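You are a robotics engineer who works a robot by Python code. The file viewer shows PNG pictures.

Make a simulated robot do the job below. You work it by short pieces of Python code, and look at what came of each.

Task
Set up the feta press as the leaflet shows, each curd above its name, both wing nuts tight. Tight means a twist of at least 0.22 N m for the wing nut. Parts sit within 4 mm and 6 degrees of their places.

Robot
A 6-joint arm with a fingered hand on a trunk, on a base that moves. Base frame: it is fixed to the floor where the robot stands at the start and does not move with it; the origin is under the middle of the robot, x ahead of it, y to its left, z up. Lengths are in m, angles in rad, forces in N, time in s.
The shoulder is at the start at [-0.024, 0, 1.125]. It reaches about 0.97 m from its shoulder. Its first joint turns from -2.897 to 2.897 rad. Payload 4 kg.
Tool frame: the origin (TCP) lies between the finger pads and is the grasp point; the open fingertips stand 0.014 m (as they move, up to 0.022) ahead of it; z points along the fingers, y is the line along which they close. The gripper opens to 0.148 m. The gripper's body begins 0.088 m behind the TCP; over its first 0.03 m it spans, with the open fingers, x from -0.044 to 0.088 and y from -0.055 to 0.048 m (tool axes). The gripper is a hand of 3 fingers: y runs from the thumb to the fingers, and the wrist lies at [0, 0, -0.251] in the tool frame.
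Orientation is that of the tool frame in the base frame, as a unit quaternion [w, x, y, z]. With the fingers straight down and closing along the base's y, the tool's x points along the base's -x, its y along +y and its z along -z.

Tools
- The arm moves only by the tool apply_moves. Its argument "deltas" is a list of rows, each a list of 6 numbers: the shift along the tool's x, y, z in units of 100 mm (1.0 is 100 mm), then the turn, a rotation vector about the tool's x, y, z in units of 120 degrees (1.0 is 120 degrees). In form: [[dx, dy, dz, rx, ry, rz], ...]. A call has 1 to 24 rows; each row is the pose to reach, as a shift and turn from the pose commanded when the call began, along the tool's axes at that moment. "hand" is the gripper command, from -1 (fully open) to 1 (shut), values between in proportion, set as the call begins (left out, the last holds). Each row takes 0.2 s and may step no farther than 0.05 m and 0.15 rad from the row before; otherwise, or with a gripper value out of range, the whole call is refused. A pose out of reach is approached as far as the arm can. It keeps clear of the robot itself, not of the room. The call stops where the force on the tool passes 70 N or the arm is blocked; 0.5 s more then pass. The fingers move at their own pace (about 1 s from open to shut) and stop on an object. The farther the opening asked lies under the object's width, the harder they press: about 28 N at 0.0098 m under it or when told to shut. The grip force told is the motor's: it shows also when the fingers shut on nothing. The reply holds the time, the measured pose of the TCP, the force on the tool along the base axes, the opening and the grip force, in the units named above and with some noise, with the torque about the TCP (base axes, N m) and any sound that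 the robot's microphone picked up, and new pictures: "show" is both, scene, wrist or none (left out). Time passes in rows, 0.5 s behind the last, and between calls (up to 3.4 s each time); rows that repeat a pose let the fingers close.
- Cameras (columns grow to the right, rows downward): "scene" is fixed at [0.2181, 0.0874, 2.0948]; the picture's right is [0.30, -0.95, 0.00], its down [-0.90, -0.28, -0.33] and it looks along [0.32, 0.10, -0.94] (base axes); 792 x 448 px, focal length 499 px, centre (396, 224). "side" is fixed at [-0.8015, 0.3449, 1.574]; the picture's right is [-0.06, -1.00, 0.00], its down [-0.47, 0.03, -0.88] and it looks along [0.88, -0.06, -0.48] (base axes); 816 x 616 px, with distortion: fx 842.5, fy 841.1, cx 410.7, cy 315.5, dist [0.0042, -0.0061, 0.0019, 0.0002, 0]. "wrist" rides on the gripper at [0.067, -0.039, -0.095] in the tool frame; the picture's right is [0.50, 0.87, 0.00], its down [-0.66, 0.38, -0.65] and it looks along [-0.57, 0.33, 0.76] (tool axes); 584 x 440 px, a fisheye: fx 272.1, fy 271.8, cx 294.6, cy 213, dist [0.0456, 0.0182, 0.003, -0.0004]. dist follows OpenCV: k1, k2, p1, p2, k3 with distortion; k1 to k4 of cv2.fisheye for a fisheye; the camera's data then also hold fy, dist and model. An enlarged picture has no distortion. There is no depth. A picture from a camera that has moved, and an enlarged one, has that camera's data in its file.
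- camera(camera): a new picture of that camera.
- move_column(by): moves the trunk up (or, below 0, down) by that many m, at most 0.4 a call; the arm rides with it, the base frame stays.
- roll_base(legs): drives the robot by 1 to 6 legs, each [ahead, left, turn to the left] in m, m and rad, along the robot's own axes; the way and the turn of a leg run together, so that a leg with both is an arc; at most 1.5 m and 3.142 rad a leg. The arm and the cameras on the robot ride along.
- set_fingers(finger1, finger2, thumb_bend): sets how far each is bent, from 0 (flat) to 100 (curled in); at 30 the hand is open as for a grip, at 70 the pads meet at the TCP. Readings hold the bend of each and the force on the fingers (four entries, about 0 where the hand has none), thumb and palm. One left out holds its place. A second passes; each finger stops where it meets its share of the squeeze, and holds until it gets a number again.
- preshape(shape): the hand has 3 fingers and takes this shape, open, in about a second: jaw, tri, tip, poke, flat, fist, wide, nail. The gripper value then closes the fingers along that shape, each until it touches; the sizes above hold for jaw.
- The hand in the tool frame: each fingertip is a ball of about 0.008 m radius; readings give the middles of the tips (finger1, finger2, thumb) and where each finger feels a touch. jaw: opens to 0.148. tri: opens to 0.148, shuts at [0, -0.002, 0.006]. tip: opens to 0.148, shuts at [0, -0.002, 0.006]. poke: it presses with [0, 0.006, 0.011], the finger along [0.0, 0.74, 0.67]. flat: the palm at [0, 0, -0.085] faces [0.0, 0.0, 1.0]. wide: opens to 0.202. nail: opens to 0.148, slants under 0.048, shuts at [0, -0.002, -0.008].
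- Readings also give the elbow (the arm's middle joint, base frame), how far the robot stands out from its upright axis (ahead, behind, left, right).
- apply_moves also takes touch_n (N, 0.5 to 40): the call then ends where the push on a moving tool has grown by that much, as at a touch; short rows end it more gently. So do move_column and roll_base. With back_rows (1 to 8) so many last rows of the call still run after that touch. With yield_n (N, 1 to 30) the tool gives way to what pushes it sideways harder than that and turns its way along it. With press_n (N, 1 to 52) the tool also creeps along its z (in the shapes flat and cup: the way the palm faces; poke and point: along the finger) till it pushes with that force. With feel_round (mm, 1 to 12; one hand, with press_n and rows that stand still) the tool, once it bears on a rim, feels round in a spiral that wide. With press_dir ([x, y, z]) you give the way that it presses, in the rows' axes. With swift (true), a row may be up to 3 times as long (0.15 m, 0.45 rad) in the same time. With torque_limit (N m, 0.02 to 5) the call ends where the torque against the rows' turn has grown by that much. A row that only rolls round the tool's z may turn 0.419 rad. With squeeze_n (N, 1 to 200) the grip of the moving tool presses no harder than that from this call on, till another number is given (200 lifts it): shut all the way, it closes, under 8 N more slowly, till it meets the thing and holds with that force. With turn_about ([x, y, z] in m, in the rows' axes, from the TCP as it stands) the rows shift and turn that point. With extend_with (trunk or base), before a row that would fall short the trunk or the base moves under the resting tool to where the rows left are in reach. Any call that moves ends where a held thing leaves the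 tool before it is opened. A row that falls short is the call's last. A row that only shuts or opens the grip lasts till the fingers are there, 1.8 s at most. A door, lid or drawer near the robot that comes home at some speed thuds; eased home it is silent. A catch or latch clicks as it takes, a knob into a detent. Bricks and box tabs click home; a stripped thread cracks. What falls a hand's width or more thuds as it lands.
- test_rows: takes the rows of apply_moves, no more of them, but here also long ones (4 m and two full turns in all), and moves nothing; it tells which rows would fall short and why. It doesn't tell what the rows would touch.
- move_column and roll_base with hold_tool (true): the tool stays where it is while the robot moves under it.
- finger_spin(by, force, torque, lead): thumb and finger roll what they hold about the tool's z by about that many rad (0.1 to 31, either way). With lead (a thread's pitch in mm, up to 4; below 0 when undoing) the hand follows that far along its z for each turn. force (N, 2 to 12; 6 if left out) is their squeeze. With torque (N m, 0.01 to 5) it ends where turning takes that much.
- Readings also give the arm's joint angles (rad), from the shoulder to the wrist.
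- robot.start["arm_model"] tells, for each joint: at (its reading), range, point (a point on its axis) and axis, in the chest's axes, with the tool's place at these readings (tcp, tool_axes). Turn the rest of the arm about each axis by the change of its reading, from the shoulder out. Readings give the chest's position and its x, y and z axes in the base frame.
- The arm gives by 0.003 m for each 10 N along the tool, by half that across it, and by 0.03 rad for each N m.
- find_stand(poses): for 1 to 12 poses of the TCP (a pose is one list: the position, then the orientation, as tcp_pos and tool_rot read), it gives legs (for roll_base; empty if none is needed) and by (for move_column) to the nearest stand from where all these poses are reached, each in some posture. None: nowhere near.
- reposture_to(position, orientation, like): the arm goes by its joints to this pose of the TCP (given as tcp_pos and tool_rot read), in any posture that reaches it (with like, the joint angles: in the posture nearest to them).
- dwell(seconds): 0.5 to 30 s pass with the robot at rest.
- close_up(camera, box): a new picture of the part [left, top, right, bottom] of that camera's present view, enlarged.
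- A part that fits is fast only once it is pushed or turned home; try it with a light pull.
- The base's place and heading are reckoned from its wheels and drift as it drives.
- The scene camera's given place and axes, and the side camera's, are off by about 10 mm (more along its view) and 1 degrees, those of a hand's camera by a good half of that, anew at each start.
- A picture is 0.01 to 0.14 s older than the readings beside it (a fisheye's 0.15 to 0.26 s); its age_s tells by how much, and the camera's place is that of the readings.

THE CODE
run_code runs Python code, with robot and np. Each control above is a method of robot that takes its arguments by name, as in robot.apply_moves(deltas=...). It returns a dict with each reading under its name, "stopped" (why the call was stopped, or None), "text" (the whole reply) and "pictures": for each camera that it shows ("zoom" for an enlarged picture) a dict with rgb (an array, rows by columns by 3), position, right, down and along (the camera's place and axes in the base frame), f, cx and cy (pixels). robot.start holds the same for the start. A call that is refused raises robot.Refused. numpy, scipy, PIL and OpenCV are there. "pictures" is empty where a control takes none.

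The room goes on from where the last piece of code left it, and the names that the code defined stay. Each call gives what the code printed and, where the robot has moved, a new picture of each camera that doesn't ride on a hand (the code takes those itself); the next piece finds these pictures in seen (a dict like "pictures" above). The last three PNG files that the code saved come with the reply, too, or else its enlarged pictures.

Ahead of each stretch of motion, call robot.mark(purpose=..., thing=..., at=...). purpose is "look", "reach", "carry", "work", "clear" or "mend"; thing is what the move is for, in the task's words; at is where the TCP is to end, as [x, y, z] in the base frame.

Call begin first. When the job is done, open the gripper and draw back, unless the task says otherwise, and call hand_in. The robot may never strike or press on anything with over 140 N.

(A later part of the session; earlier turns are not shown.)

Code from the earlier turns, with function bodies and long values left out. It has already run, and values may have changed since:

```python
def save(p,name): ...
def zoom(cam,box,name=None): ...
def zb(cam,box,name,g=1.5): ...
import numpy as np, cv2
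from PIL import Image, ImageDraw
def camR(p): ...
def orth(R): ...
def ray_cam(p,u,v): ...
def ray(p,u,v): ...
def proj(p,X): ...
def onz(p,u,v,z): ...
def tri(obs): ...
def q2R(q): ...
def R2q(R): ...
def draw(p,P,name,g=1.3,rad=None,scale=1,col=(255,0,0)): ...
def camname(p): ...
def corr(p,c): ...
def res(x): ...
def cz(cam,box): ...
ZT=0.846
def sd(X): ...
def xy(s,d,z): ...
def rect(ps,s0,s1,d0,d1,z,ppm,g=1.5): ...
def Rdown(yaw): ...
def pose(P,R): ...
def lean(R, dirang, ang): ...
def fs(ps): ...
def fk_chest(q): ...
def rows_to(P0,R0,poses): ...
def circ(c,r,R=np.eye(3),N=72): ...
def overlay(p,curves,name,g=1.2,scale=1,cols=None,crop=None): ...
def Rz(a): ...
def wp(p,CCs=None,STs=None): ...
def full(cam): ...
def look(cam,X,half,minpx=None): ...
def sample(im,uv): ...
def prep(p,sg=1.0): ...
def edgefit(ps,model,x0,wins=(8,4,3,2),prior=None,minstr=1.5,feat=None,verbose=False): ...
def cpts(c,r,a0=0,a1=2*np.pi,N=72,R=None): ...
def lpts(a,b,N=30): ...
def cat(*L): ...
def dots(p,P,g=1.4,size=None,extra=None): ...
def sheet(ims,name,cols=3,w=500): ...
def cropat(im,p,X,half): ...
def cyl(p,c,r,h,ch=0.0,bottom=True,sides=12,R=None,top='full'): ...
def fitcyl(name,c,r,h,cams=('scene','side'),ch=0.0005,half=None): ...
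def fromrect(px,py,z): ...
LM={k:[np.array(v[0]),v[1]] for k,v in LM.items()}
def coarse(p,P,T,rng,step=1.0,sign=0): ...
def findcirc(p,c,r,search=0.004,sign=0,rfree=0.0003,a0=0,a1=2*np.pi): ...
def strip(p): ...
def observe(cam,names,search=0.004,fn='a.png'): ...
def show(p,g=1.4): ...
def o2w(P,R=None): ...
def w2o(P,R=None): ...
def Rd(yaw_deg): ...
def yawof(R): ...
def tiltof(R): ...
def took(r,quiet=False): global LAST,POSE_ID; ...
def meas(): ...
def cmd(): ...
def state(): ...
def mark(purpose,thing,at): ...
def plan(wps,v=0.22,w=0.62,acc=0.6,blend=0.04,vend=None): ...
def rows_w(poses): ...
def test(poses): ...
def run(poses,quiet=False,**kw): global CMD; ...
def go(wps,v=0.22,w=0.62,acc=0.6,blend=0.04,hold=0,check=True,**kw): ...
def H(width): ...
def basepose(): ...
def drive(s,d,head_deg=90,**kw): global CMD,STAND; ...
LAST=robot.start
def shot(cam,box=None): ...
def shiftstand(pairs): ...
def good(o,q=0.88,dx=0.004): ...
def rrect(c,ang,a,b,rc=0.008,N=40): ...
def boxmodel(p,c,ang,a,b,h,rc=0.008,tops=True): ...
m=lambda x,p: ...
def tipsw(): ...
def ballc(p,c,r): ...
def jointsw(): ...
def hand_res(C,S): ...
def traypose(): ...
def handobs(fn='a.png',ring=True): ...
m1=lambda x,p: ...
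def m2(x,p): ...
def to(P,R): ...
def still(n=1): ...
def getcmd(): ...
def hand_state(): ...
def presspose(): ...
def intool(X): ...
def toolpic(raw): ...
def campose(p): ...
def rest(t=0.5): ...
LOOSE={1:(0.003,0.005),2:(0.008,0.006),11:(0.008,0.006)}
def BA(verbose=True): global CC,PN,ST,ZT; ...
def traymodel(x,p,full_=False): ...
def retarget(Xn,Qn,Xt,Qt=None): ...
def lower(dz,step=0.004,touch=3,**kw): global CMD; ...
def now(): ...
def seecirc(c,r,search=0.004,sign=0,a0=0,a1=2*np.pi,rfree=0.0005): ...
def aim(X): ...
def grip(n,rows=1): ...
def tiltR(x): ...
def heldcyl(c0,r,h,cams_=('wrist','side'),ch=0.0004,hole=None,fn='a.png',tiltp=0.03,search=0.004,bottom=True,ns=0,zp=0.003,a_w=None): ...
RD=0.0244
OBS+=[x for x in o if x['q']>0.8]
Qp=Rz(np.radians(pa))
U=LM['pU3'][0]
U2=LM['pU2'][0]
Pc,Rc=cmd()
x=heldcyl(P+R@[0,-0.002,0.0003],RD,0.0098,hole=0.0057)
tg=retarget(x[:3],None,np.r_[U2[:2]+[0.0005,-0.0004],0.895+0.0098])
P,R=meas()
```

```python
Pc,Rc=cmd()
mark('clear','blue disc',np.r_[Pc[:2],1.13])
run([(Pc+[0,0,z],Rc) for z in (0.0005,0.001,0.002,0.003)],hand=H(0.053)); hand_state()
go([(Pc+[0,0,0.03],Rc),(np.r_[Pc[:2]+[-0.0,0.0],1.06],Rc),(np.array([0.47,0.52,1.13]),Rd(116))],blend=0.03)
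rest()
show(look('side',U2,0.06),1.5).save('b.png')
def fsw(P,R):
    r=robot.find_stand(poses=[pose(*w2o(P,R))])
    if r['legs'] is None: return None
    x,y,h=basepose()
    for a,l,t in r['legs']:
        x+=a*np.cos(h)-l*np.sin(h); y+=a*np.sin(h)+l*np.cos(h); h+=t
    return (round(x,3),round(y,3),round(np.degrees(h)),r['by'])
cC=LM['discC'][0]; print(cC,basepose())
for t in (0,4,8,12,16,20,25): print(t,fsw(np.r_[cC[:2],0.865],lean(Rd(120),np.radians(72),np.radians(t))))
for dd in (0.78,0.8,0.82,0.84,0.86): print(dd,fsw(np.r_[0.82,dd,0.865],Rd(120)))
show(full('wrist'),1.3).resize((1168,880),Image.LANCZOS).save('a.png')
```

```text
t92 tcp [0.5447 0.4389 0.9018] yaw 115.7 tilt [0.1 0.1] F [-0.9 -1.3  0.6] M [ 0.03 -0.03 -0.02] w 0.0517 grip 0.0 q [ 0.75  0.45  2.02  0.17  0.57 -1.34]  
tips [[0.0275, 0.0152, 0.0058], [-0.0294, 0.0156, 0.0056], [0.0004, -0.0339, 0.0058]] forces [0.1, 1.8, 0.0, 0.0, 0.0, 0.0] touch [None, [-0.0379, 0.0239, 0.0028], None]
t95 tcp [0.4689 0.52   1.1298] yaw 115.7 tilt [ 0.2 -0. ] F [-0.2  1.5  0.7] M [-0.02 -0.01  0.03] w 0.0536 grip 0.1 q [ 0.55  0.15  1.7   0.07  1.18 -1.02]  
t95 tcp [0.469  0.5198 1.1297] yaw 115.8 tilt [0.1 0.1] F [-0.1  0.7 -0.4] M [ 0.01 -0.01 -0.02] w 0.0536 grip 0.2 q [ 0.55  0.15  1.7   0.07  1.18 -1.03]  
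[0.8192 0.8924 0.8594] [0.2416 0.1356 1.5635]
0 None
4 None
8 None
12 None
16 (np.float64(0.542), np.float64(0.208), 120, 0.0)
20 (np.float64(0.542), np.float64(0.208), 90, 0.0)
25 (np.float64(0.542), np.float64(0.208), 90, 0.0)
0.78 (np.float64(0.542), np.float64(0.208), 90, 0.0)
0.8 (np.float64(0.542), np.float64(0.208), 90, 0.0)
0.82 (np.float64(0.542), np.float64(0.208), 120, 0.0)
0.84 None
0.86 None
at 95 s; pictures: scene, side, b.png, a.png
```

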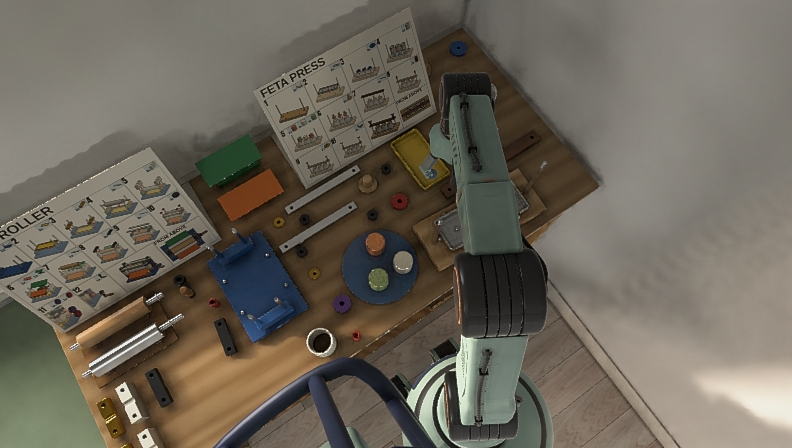

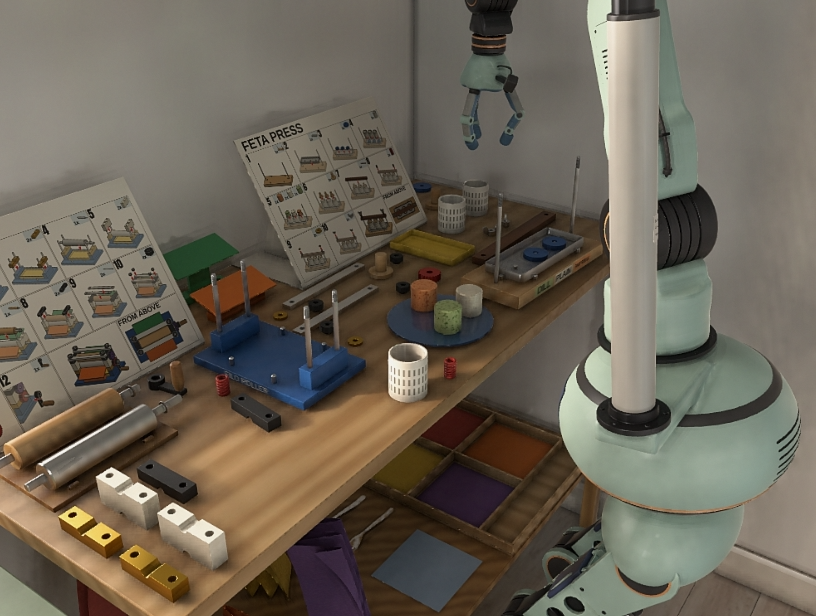

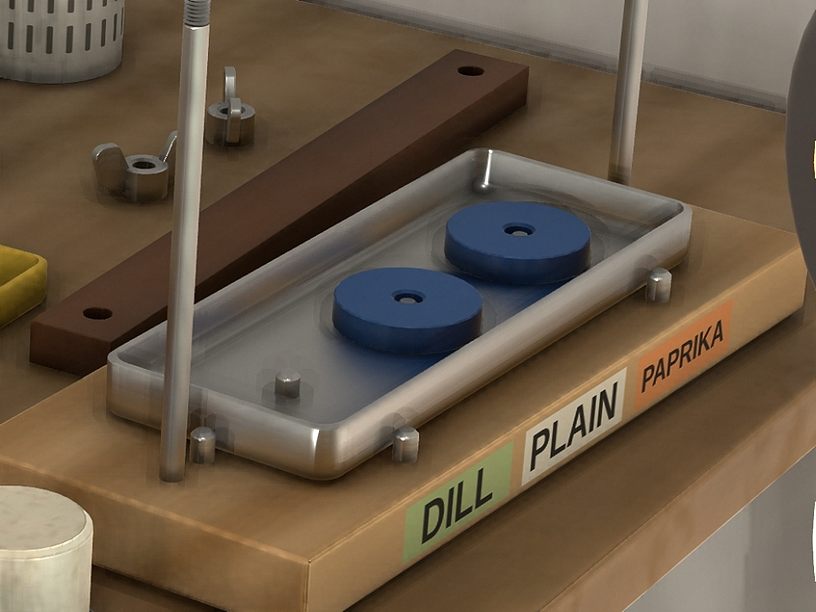

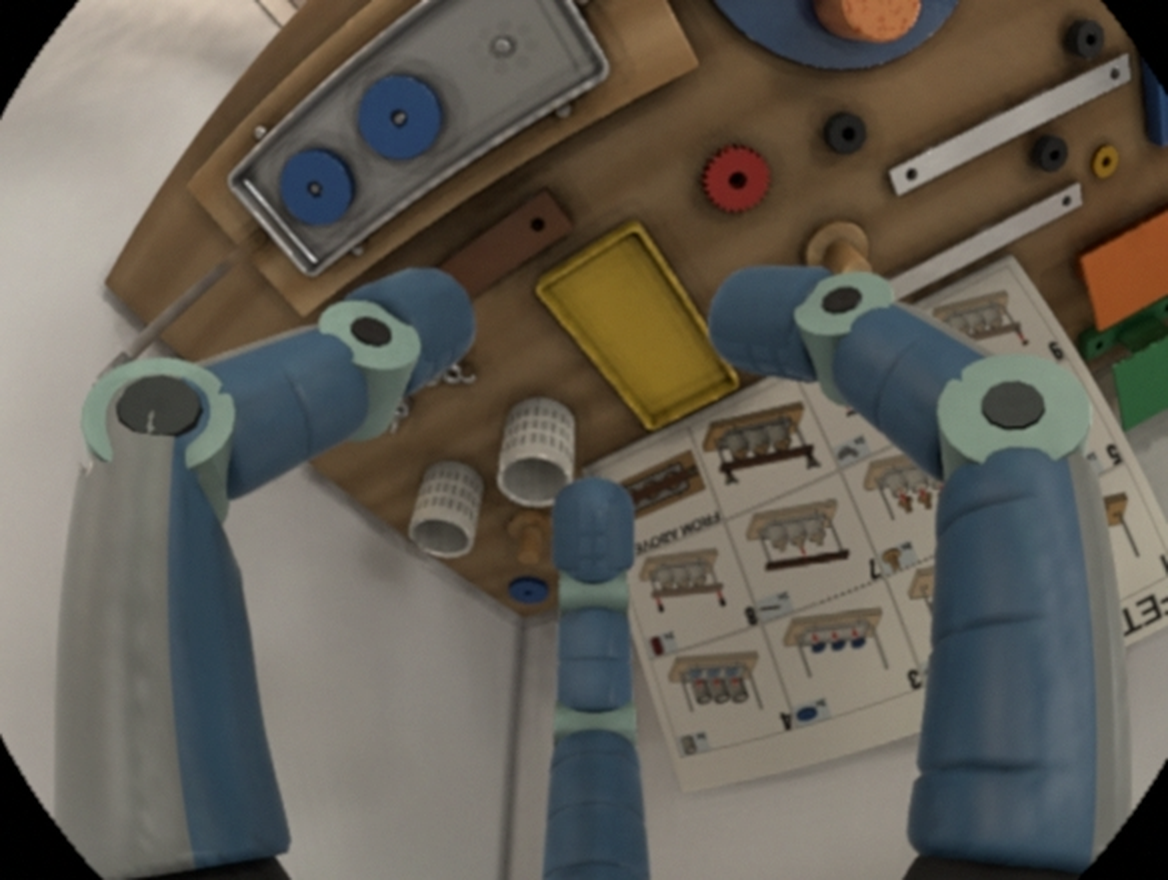

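```python
o=observe('wrist',['pU1','pFR','barL','gR','al1','al2','al3','mB','mC','discC','w1'],search=0.003,fn=None)
OBS+=[x for x in o if x['q']>0.8 and x['k']!='pU1']; BA()
Sa=wp(shot('scene',[380,0,520,140])); Wa=wp(shot('wrist',[190,210,370,410])); Sb=wp(shot('scene',[480,130,680,330]))
show(Sa,1.8).resize((1188,672),Image.LANCZOS).save('a.png'); show(Wa,1.6).save('b.png'); show(Sb,1.6).resize((1188,672),Image.LANCZOS).save('c.png')
```

```text
scene [ -1.4  -0.9  31.  -10.8  11.9   4.3] +- [1.7 1.8 0.9 1.3 1.4 1. ]
side [-0.7  3.2 13.   2.6  0.9 -0.6] +- [1.7 1.3 1.6 0.7 1.1 1.1]
wrist [ 0.1 -1.6 16.6  3.4 -5.4  6.7] +- [0.5 0.7 0.7 0.7 0.7 0.6]
stand 1 [ 0.0041 -0.0046  0.0268]
ZT 0.8495 +- 0.0007; median err 0.07 mm []
  pose 19 [-0.   0.1  0.  -0.1 -0.   0.1]
  pose 26 [-0.  -0.1  0.3 -0.1 -0.1  0. ]
  pose 32 [-0.2  0.1 -0.3 -0.4 -0.  -0.3]
  pose 37 [ 1.3  0.3  0.6 -0.3  0.5  1. ]
  pose 63 [-0.2 -0.1 -1.1  0.4 -0.2 -0.9]
at 95 s; pictures: a.png, b.png, c.png
```

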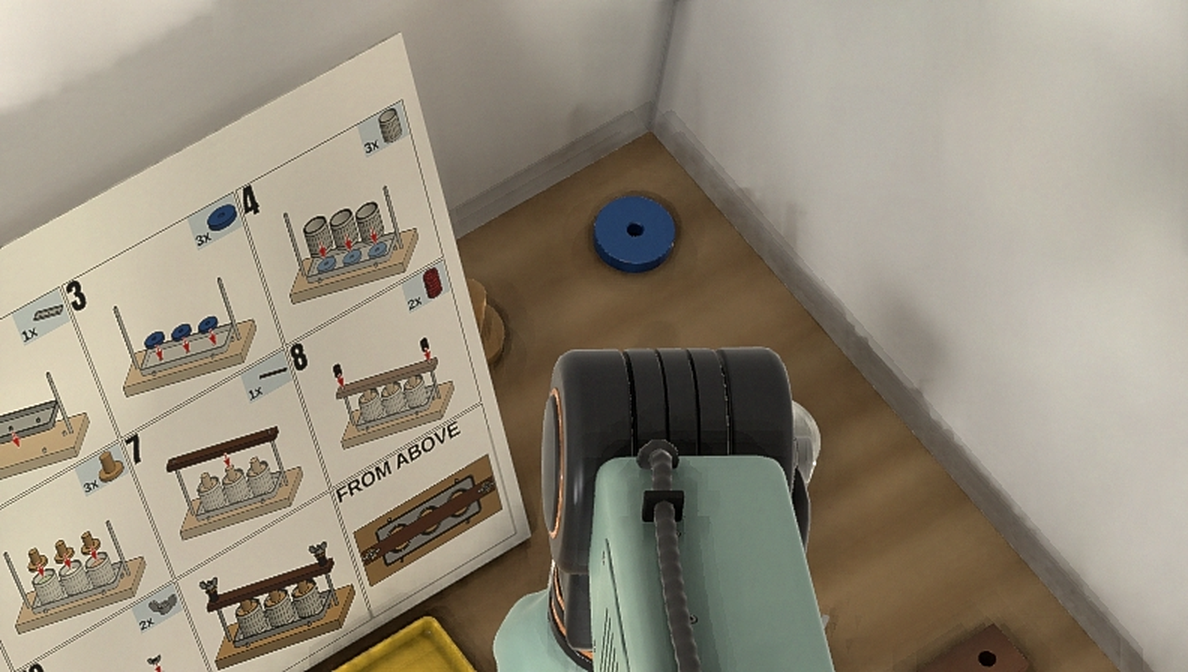

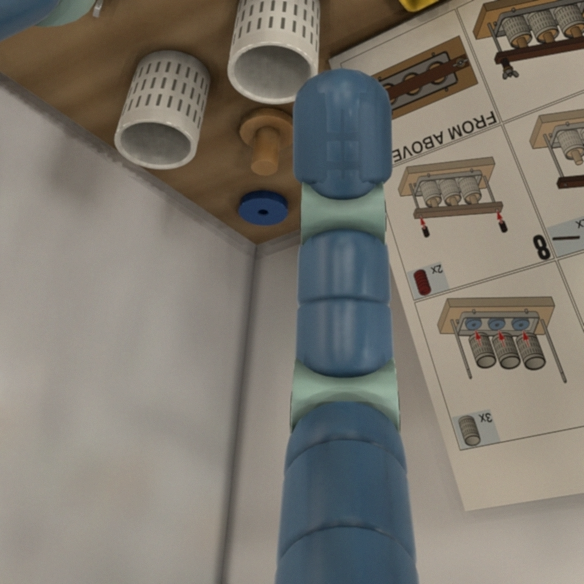

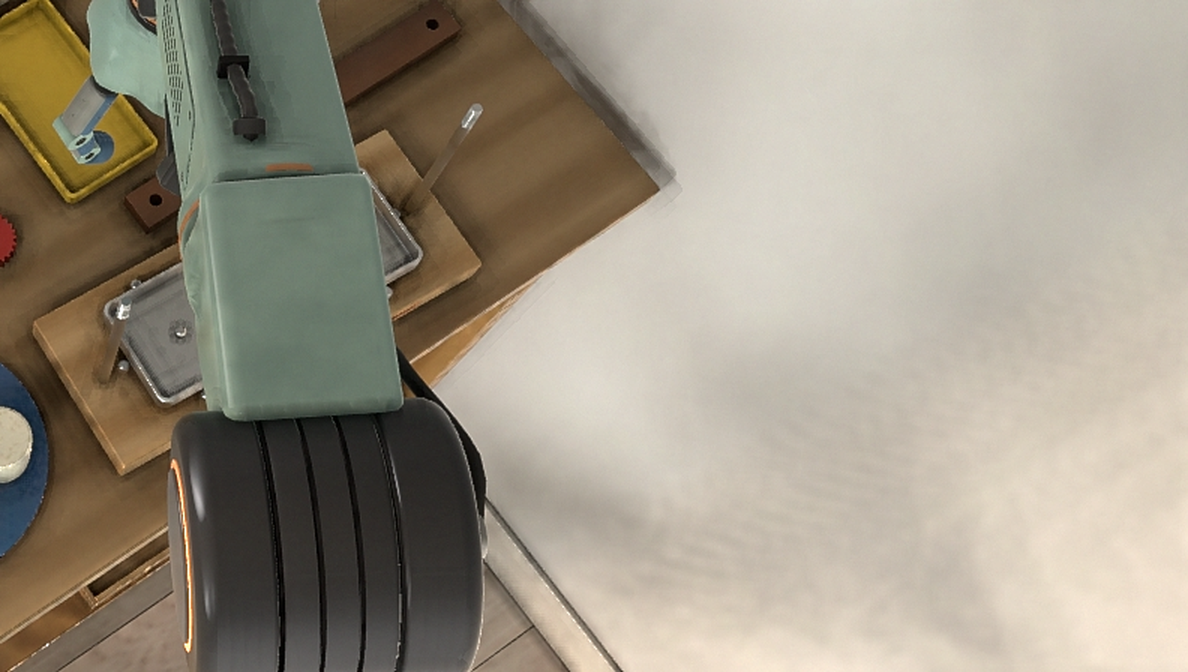

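```python
k=1.5
print('leaflet top right',tri([(Sa,401/k,33/k),(Wa,466,511)]))
print('leaflet bottom right',tri([(Sa,530/k,538/k),(Wa,330,57)]))
print('table back corner',onz(Sa,650/k,131/k,ZT),tri([(Sa,650/k,131/k),(Wa,257,244)]))
print('table front corner',onz(Sb,660/k,189/k,ZT),' front edge',onz(Sb,0,644/k,ZT))
# vertical wall corner line: intersect the two view planes
def plane(p,a,b):
    o,d1=ray(p,*a); _,d2=ray(p,*b); nn=np.cross(d1,d2); return nn,nn@o
n1,c1_=plane(Sa,(655/k,100/k),(676/k,5/k)); n2,c2_=plane(Wa,(254,260),(222,580))
for z in (0.9,1.1): print('wall corner',np.linalg.solve(np.array([n1[:2],n2[:2]]),[c1_-n1[2]*z,c2_-n2[2]*z]))
S0w=wp(dict(robot.start['pictures']['scene'],cam='scene',stand=0))
print('skirting foot',onz(S0w,520,266,0),onz(S0w,655,445,0),'skirting top/wall',onz(Sb,620/k,668/k,0.08))
print('fol B',tri([(wp(dict(robot.start['pictures']['scene'],cam='scene',stand=0)),457,75.5),(Wa,265,165)]))
print(LM['mB'],LM['mC'],LM['discC'])
# the chest's outline in the side view
Cp=np.array(LAST['chest position']); Ca=orth(np.array(LAST['chest axes']).T); Cw,Caw=o2w(Cp,Ca)
Dn=wp(shot('side',[540,300,816,616]))
overlay(Dn,[circ(Cw+Caw@[0,0,z],r,Caw) for z,r in((-0.27,0.175),(-0.31,0.184),(-0.35,0.175))]+[np.array([[0.0,0.337,ZT],[0.87,0.337,ZT]])],'a.png',scale=1.5)
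```

```text
leaflet top right (array([0.6446, 0.9059, 1.1153]), [0.0003, 0.0003])
leaflet bottom right (array([0.6429, 0.7569, 0.8538]), [0.0006, 0.0006])
table back corner [0.8765 0.9512 0.8495] (array([0.8777, 0.9526, 0.8473]), [0.0002, 0.0002])
table front corner [0.8722 0.334  0.8495]  front edge [0.2392 0.3349 0.8495]
wall corner [0.8876 0.9618]
wall corner [0.8489 0.9202]
skirting foot [0.8661 0.3319 0.    ] [ 0.8504 -0.5059  0.    ] skirting top/wall [ 0.8981 -0.0211  0.08  ]
fol B (array([0.7451, 0.8064, 0.8842]), [0.0007, 0.0007])
[array([0.6442, 0.6945, 0.9193]), 0.0297] [array([0.762 , 0.705 , 0.9194]), 0.0297] [array([0.819 , 0.8921, 0.8594]), 0.0248]
at 95 s; pictures: a.png
```

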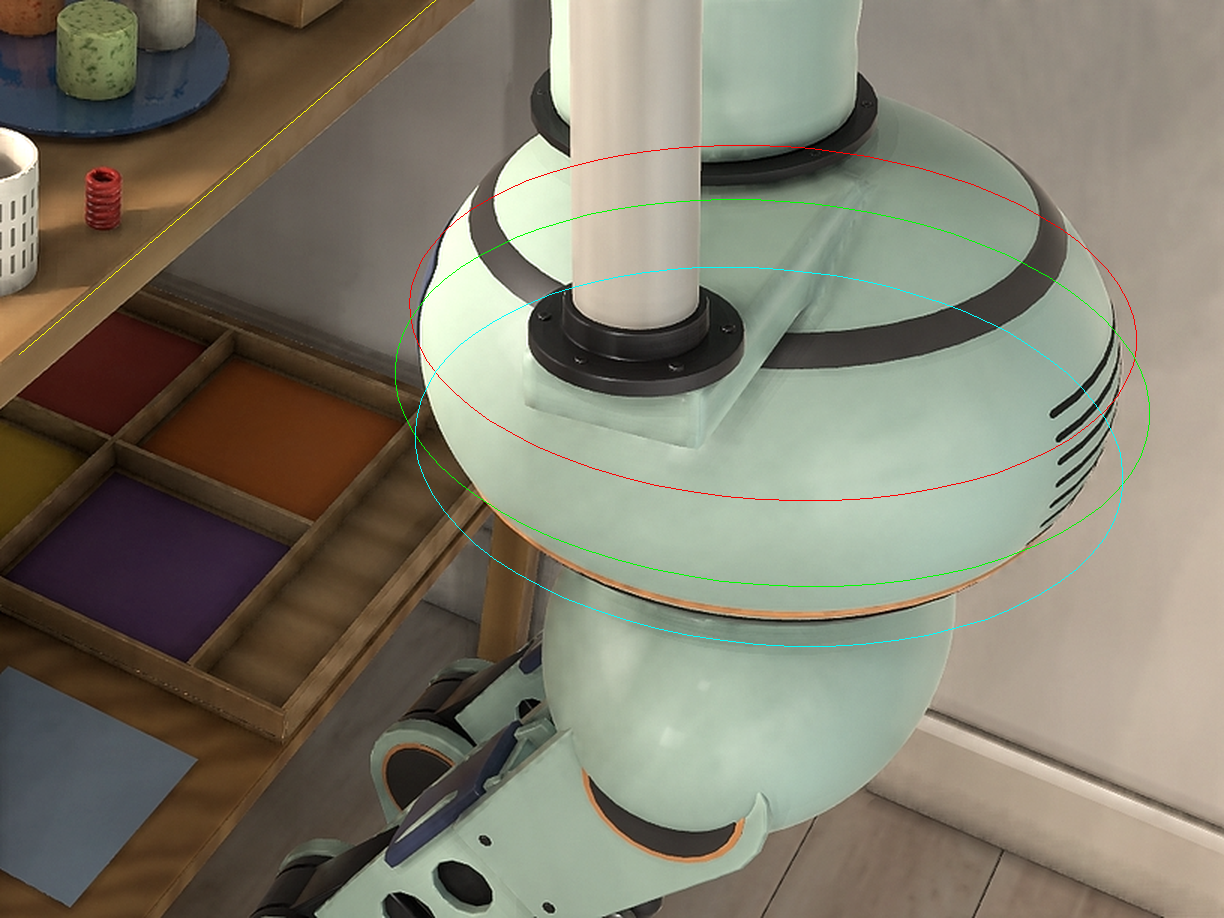

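```python
mark('reach','blue disc',cmd()[0])
r=drive(0.572,0.157,90,hold_tool=True)
rest(); CMD=getcmd()
def relocate(names,search=0.015):
    o=observe('wrist',names,search=search,fn='b.png'); g=[x for x in o if x['q']>0.8]
    # robust pick: the pair that explains most others
    best=[]
    for i in range(len(g)):
        for j in range(i):
            a=[LM[x['k']][0][:2]+x['dx'][:2] for x in g]; b=[LM[x['k']][0][:2] for x in g]
            va=a[i]-a[j]; vb=b[i]-b[j]; th=np.arctan2(vb[1],vb[0])-np.arctan2(va[1],va[0]); Q=Rz(th)[:2,:2]
            inl=[x for x,p_,q_ in zip(g,a,b) if np.linalg.norm(Q@(p_-a[i])+b[i]-q_)<0.0015]
            if len(inl)>len(best): best=inl
    print('using',[x['k'] for x in best]); assert len(best)>=3
    shiftstand([(LM[x['k']][0]+x['dx'],LM[x['k']][0]) for x in best])
    o=observe('wrist',names,search=0.003,fn='b.png'); return good(o,0.8,0.002)
o=relocate(['pFR','barL','gR','al1','al2','al3','mB','mC','discC','w1'])
print(basepose(),now()[0])
```

```text
t102 tcp [0.4714 0.5227 1.1309] yaw 116.3 tilt [ 0.2 -0. ] F [-0.1  0.3  1. ] M [-0.01 -0.01  0.03] w 0.0536 grip 0.0 q [-0.28 -0.04  1.93 -0.04  1.13 -0.16]  
base [0.5759 0.1627 1.574 ]
t103 tcp [0.4712 0.5221 1.131 ] yaw 116.3 tilt [ 0.2 -0. ] F [-0.5  0.5 -0.1] M [-0.03  0.03  0.  ] w 0.0536 grip 0.2 q [-0.28 -0.04  1.93 -0.04  1.13 -0.16]  
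using ['pFR', 'barL', 'gR', 'al1', 'al2', 'al3', 'mC', 'discC', 'w1']
stand turned -0.03 deg, shifted [ 1.2255 -1.1298] res [1.3 0.8 0.3 1.3 0.2 0.8 0.6 1.  1.2]
[0.5768 0.1614 1.5734] [0.4752 0.5219 1.1298]
at 103 s; pictures: scene, side, b.png
```

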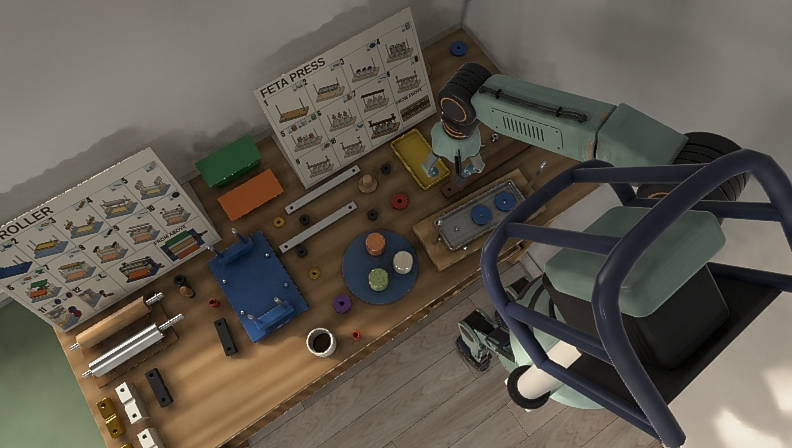

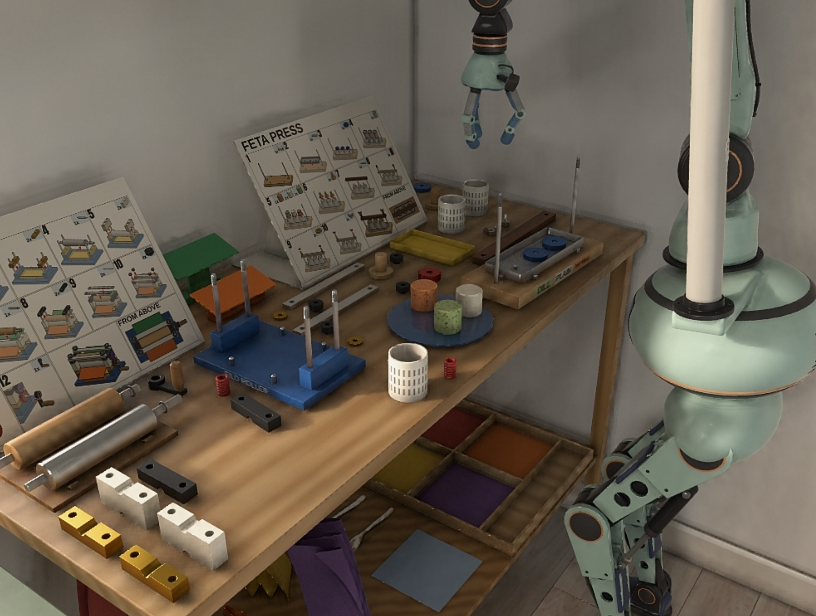

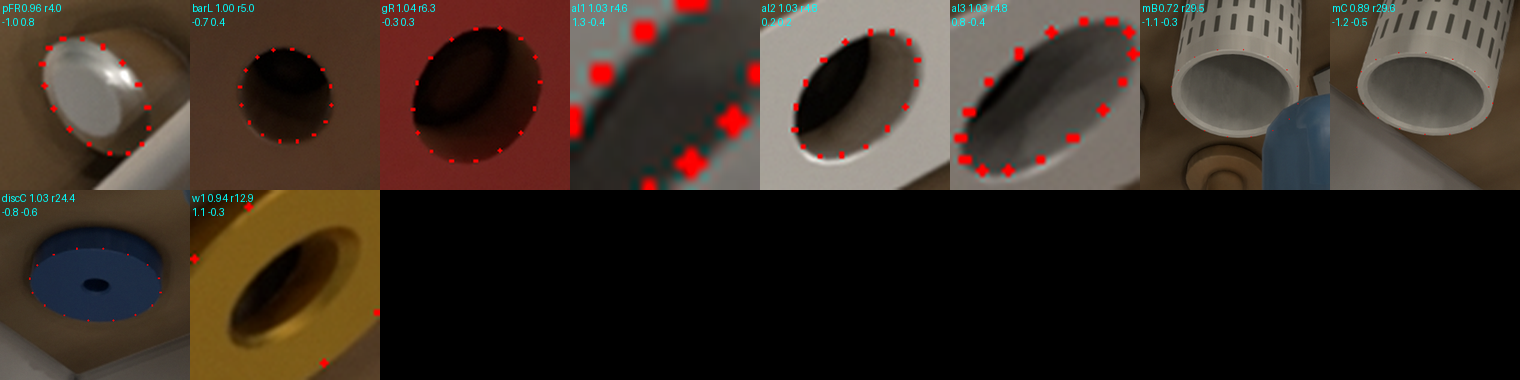

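```python
OBS+=o
class _D(dict):
    def get(self,k,d=None): return dict.get(self,k,(0.0007,0.001))
LOOSE=_D(LOOSE); BA()
cC=LM['discC'][0]; print(cC,basepose(),jointsw()[1])
for t in (0,3,5,7,9,12,16,20,25): print(t,fsw(np.r_[cC[:2],0.865],lean(Rd(105),np.radians(71),np.radians(t))))
show(shot('side',[520,330,816,616]),1.5).save('a.png')
```

```text
scene [ -2.2  -1.3  31.1 -11.1  12.4   4.3] +- [2.  2.  1.4 1.4 1.5 1.5]
side [-1.2  3.4 13.3  2.7  1.1 -0.6] +- [2.2 1.3 2.1 0.7 1.4 1.3]
wrist [ 0.4 -1.4 16.5  3.7 -5.3  6.9] +- [0.9 0.9 0.9 0.8 0.9 1. ]
stand 1 [ 0.004  -0.0047  0.0268]
stand 2 [ 0.0059 -0.0065  0.0268]
ZT 0.8495 +- 0.0007; median err 0.07 mm [('mC', 'wrist', 12, 0.7)]
  pose 26 [-0.  -0.3  0.5 -0.5 -0.1 -0. ]
  pose 32 [-0.4  0.1 -0.2 -0.3 -0.1 -0.5]
  pose 37 [1.4 0.3 1.  0.1 0.3 1. ]
  pose 63 [-0.3 -0.2 -0.9  0.3 -0.3 -1. ]
  pose 65 [-0.   0.6 -0.7  0.3  0.5  0.4]
[0.8188 0.892  0.8594] [0.5777 0.1607 1.574 ] [0.576  0.1327 1.1246]
0 None
3 None
5 None
7 None
9 (np.float64(0.577), np.float64(0.236), 90, 0.0)
12 (np.float64(0.577), np.float64(0.236), 90, 0.0)
16 (np.float64(0.577), np.float64(0.236), 90, 0.0)
20 (np.float64(0.577), np.float64(0.236), 90, 0.0)
25 (np.float64(0.577), np.float64(0.236), 90, 0.0)
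at 103 s; pictures: scene, side, a.png
```

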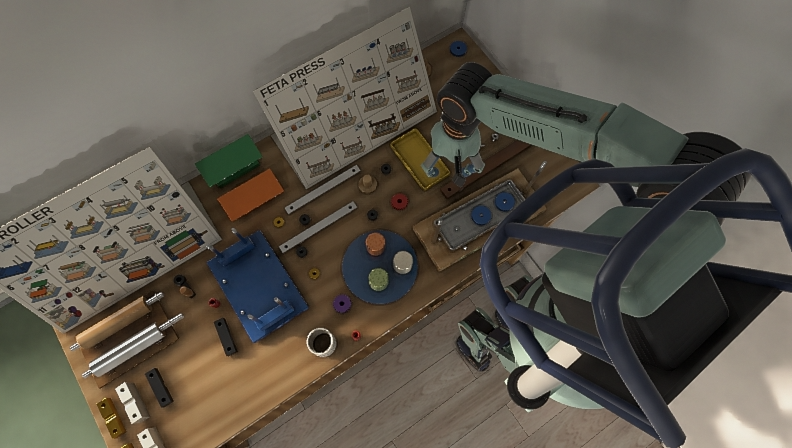

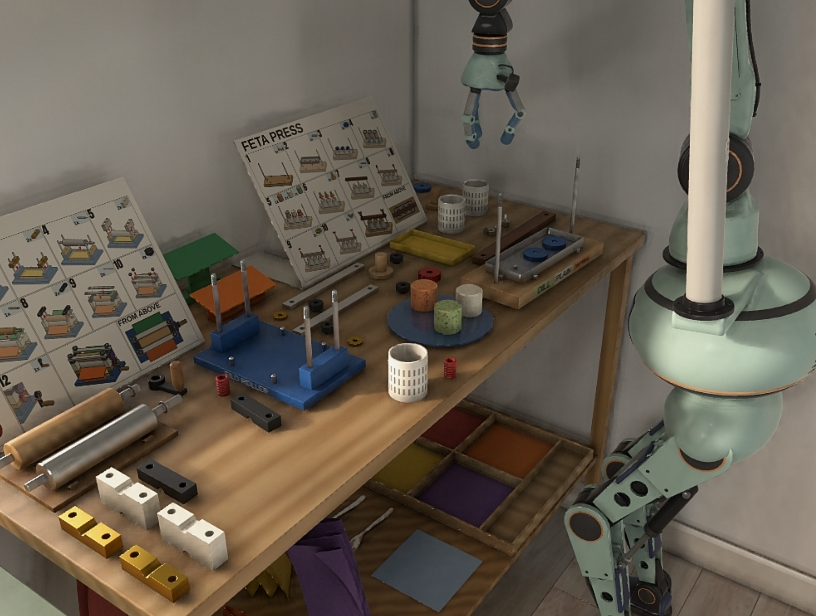

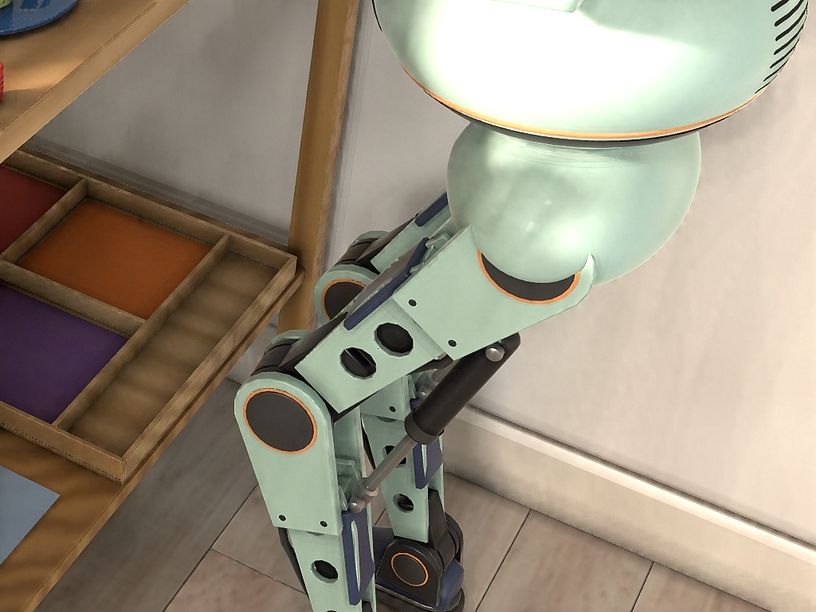

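```python
Sk=wp(shot('scene',[420,250,580,390])); Dk=wp(shot('side',[520,330,816,616]))
show(Sk,1.6).resize((1188,672),Image.LANCZOS).save('a.png')
b=basepose()
for nm,uv in (('left knee hub',(281,420)),('left knee front',(234,410)),('right knee hub',(345,298)),('right knee front',(314,290)),('right foot hub',(408,568))):
    o_,d_=ray(Dk,*uv)
    print(nm,[np.round(o_+d_*(b[0]+y-o_[0])/d_[0],3) for y in ((-0.19,-0.14,-0.1) if 'left' in nm else (0.06,0.1,0.16))])
o_,d_=ray(Dk,298,272); print('shelf corner',[np.round(o_+d_*(s_-o_[0])/d_[0],3) for s_ in (0.80,0.83,0.86)])
o_,d_=ray(Dk,40,560); print('shelf front edge',[np.round(o_+d_*(d-o_[1])/d_[1],3) for d in (0.34,0.35,0.36,0.37)])
print('skirting foot',onz(Dk,480,487,0),onz(Dk,800,600,0))
```

```text
left knee hub [array([0.388, 0.21 , 0.427]), array([0.438, 0.227, 0.381]), array([0.478, 0.242, 0.344])]
left knee front [array([0.388, 0.255, 0.416]), array([0.438, 0.275, 0.369]), array([0.478, 0.291, 0.331])]
right knee hub [array([0.638, 0.248, 0.386]), array([0.678, 0.26 , 0.354]), array([0.738, 0.28 , 0.306])]
right knee front [array([0.638, 0.281, 0.381]), array([0.678, 0.295, 0.349]), array([0.738, 0.315, 0.301])]
right foot hub [array([0.638, 0.136, 0.069]), array([0.678, 0.146, 0.028]), array([ 0.738,  0.16 , -0.033])]
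shelf corner [array([0.8  , 0.359, 0.267]), array([0.83 , 0.369, 0.243]), array([0.86, 0.38, 0.22])]
shelf front edge [array([0.186, 0.34 , 0.348]), array([0.204, 0.35 , 0.326]), array([0.222, 0.36 , 0.305]), array([0.24 , 0.37 , 0.283])]
skirting foot [0.8761 0.1286 0.    ] [ 0.9099 -0.2223  0.    ]
at 103 s; pictures: a.png
```

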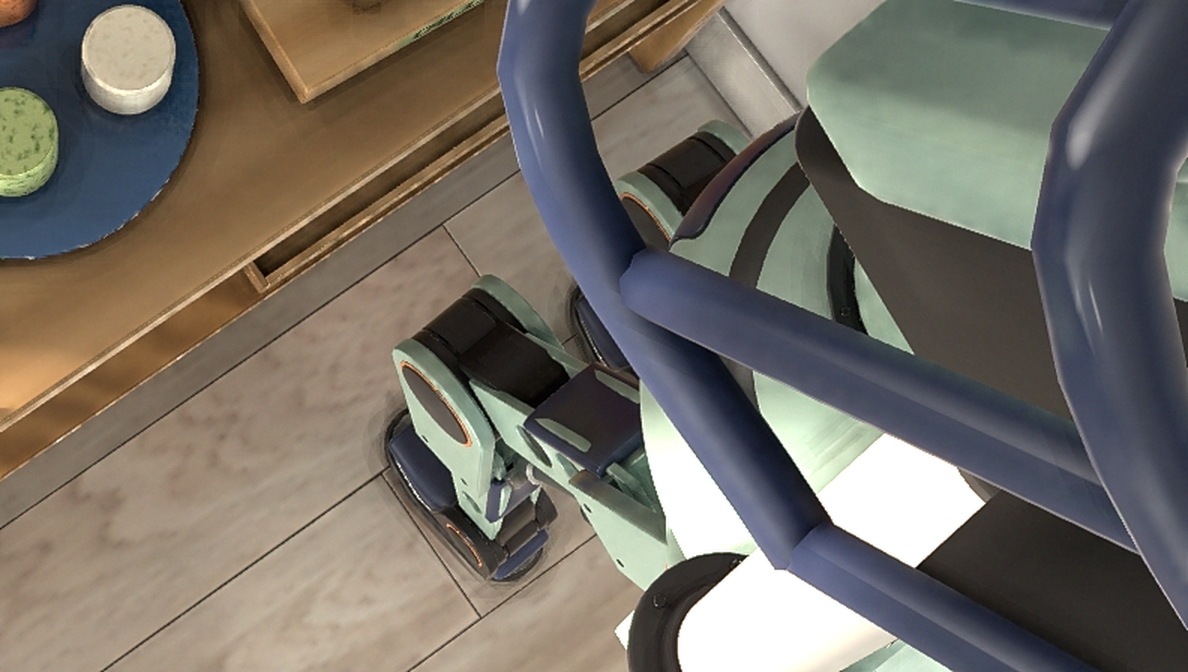

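```python
mark('reach','blue disc',cmd()[0]+[0.011,0.077,0])
r=drive(0.588,0.237,90.2,touch_n=10)
rest(); CMD=getcmd()
o=relocate(['barL','gR','al1','al2','al3','al4','mB','mC','discC','barR','nA','nB'],search=0.006)
sh=jointsw()[1]; print(basepose(),sh,np.linalg.norm(cC[:2]-sh[:2]))
```

```text
t105 tcp [0.4836 0.5962 1.13  ] yaw 116.4 tilt [ 0.2 -0. ] F [ 0.2 -0.4 -0.2] M [-0.04 -0.02 -0.01] w 0.0536 grip 0.1 q [-0.28 -0.04  1.93 -0.04  1.13 -0.16]  
base [0.5833 0.2363 1.577 ]
t106 tcp [0.484  0.5966 1.1304] yaw 116.4 tilt [ 0.2 -0. ] F [-0.7 -0.4  0.7] M [-0.03 -0.05  0.  ] w 0.0536 grip 0.1 q [-0.28 -0.04  1.93 -0.04  1.13 -0.16]  
using ['gR', 'al2', 'al3', 'al4', 'mB', 'mC', 'discC', 'barR']
stand turned -0.15 deg, shifted [ 2.6662 -0.8778] res [0.3 0.2 0.2 0.2 0.1 0.3 0.2 0.4]
[0.5848 0.2354 1.5744] [0.588  0.2096 1.1253] 0.7204159136433056
at 106 s; pictures: scene, side, b.png
```

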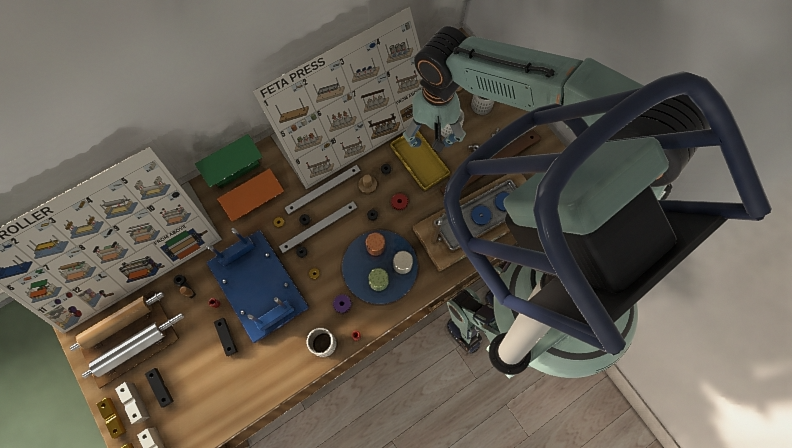

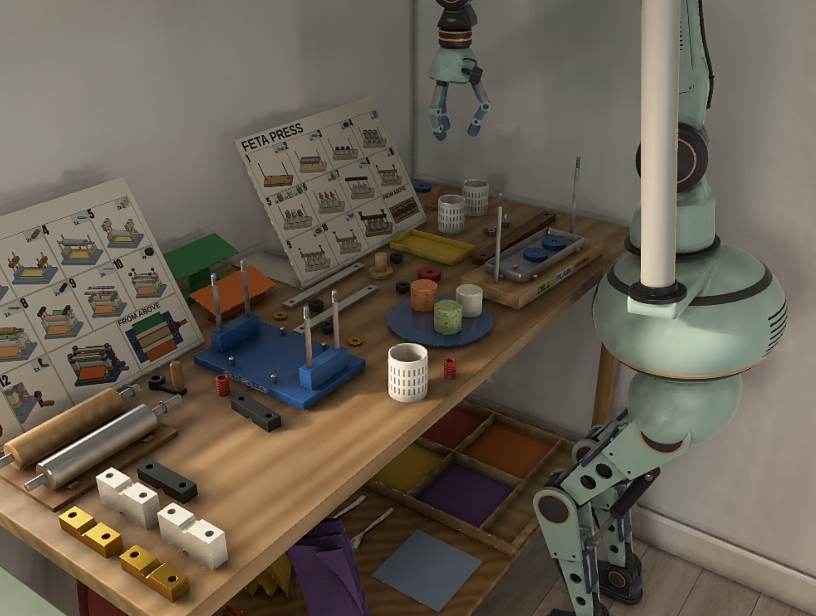

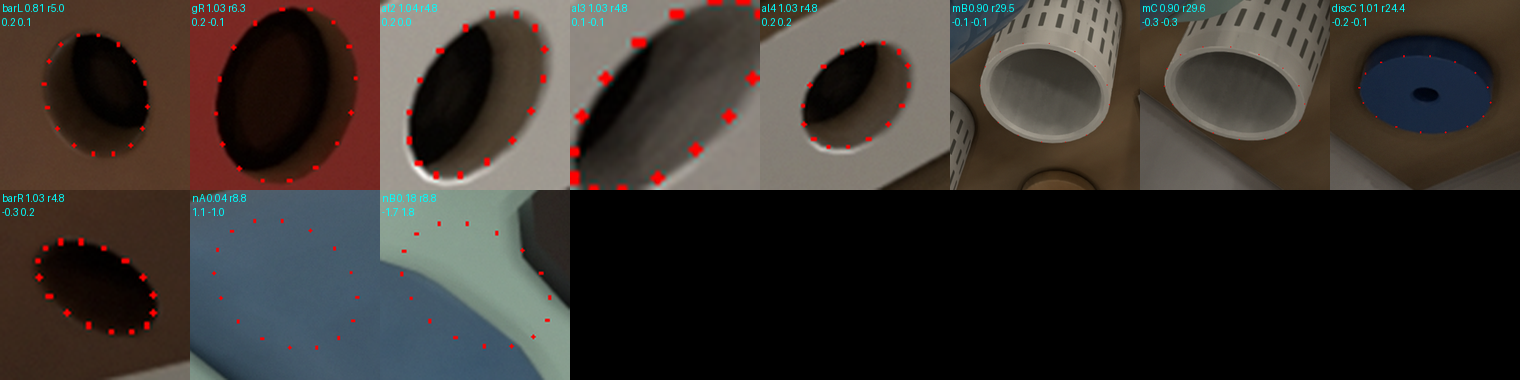

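```python
OBS+=o; BA(False); cC=LM['discC'][0]
ld=np.arctan2(*(cC[:2]-sh[:2])[::-1]); print(np.degrees(ld))
RC=lean(Rd(106),ld,np.radians(3.0)); RCh=lean(Rd(106),ld,np.radians(4.0))
for t in (0,1,2,3): print(t,test([(np.r_[cC[:2],0.865],lean(Rd(106),ld,np.radians(t)))])[:110])
mark('reach','blue disc',np.r_[cC[:2],0.865])
Hh=np.r_[cC[:2],0.912]-0.004*np.array([np.cos(ld),np.sin(ld),0])
go([(np.array([0.76,0.76,1.06]),Rd(106)),(Hh+[-0.012,-0.025,0.06],RCh),(Hh,RCh)],hand=H(0.064),blend=0.03,v=0.2)
rest(); P,R=now(); print(P,cmd()[0]); hand_state()
x=heldcyl(cC,RD,0.0098,cams_=('wrist',),hole=0.0057,tiltp=0.0005,zp=0.0001,fn='c.png')
show(full('wrist'),1.5).resize((1168,880),Image.LANCZOS).save('a.png')
show(look('side',cC+[0,0,0.04],0.08),1.8).save('b.png')
```

```text
71.31959701956467
0 every row is in reach
1 every row is in reach
2 every row is in reach
3 every row is in reach
t109 tcp [0.8158 0.8885 0.9118] yaw 106.2 tilt [1.2 3.6] F [-0.3  0.3 -0.8] M [ 0.01 -0.    0.01] w 0.0639 grip 0.1 q [ 0.34  1.05  0.72  0.05  1.18 -0.62]  
t110 tcp [0.8158 0.8885 0.9119] yaw 106.1 tilt [1.1 3.7] F [-0.2  0.7 -0.1] M [ 0.01 -0.02  0.02] w 0.0639 grip 0.0 q [ 0.34  1.04  0.72  0.05  1.18 -0.62]  
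[0.8174 0.8893 0.9119] [0.8175 0.8883 0.912 ]
tips [[0.0341, 0.0206, 0.0066], [-0.0351, 0.0208, 0.0058], [-0.0004, -0.0394, 0.0068]] forces [0.1, 0.1, 0.0, 0.0, 0.1, 0.1] touch None
held: top [0.8203 0.89   0.8594] tilt deg [-0.0053  0.0051] inl 0.91 in tool [-0.9779 -3.0707 52.5023]
at 110 s; pictures: scene, side, c.png, a.png, b.png
```

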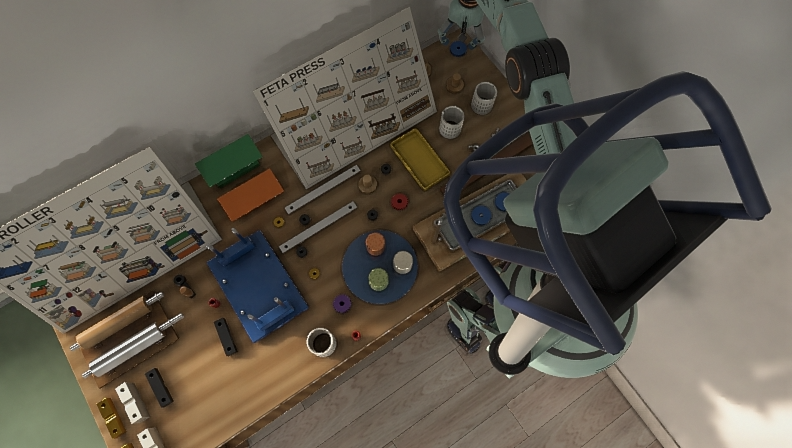

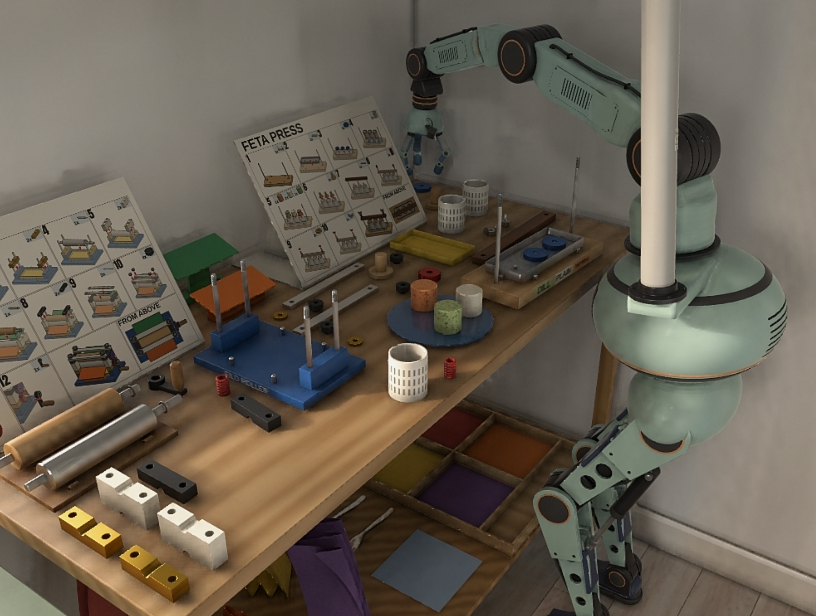

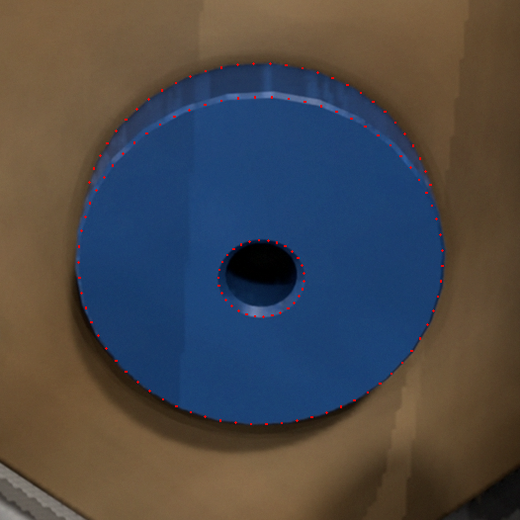

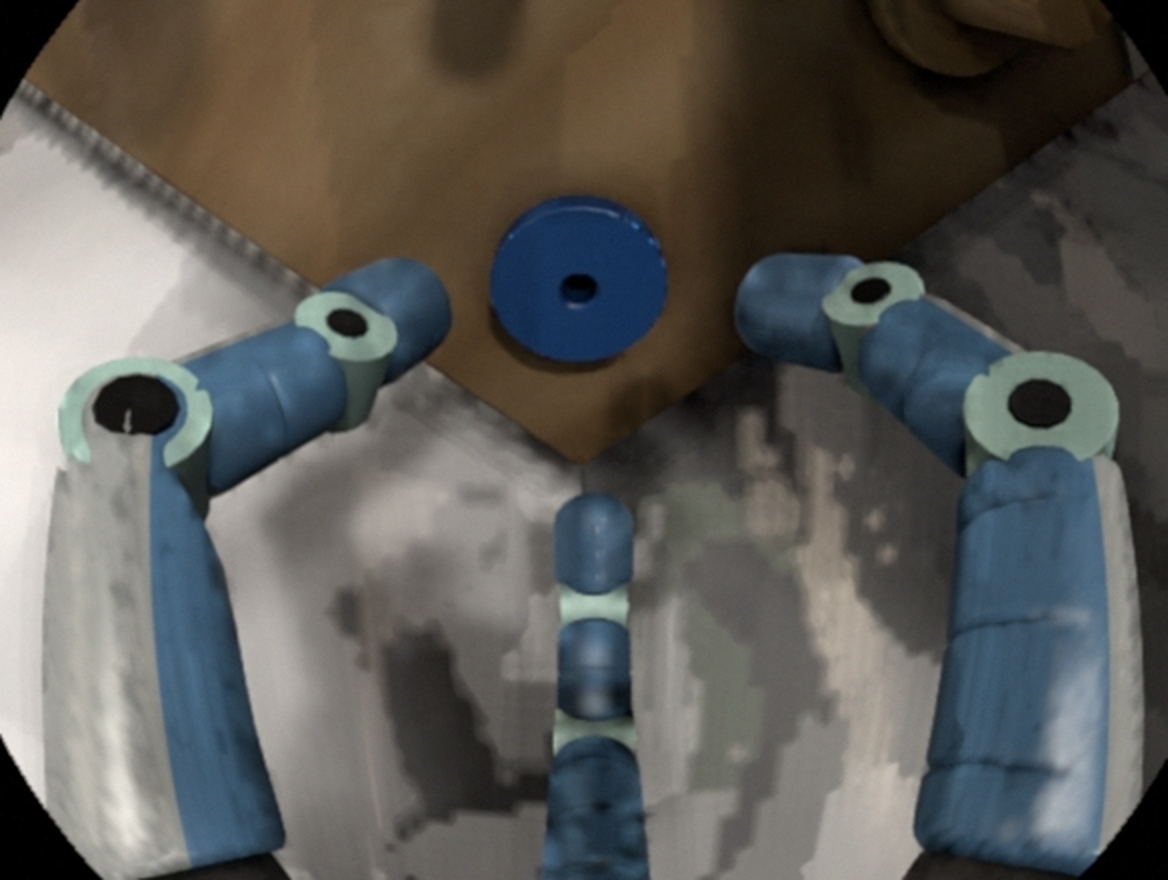

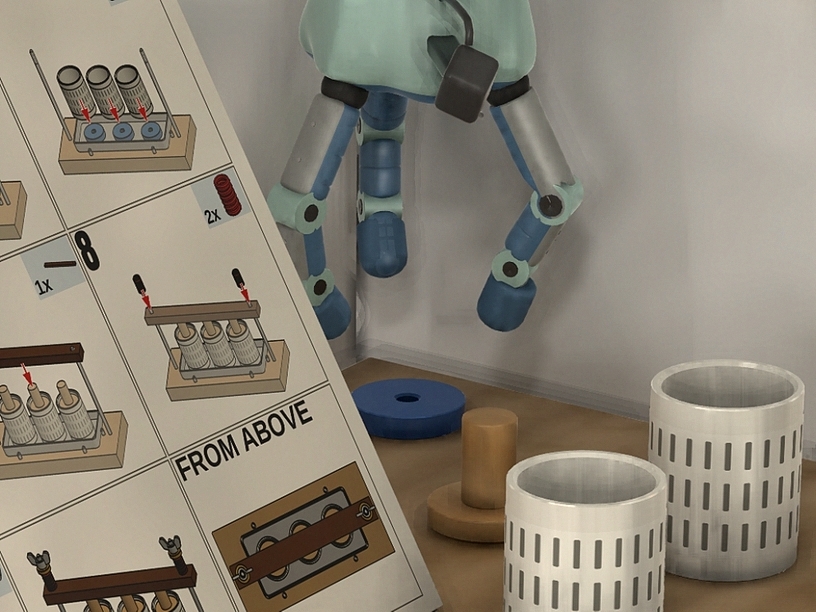

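```python
RC=lean(Rd(106),ld,np.radians(0.8))
T=aim(np.r_[x[:2],0.874])
go([(T,RC)],v=0.08,w=0.1)
r=lower(0.013,step=0.0035,touch=3); hand_state(); print(now()[0],tiltof(now()[1]))
```

```text
t111 tcp [0.8193 0.8898 0.8736] yaw 106.2 tilt [0.4 0.9] F [ 0.3  0.3 -0.8] M [0.   0.01 0.  ] w 0.0639 grip 0.2 q [ 0.34  1.18  0.56  0.04  1.26 -0.62]  
t112 tcp [0.8201 0.8912 0.8656] yaw 106.2 tilt [0.4 0.9] F [-0.3  0.2  0.8] M [-0.03 -0.01  0.  ] w 0.0646 grip 0.0 q [ 0.34  1.19  0.55  0.04  1.25 -0.62] STOP: stopped in row 4: the force on the tool changed by as much as was asked; the commanded pose now lies on the row's line, as far along as the tool got 
  went down 8.7 mm
tips [[0.0341, 0.0206, 0.0066], [-0.0351, 0.0208, 0.0058], [-0.0004, -0.0394, 0.0068]] forces [0.2, 0.1, 0.0, 0.0, 0.4, 0.0] touch [None, None, [0.0051, -0.0436, 0.0153]]
[0.8208 0.89   0.8657] [0.482  0.8321]
at 112 s; pictures: scene, side
```

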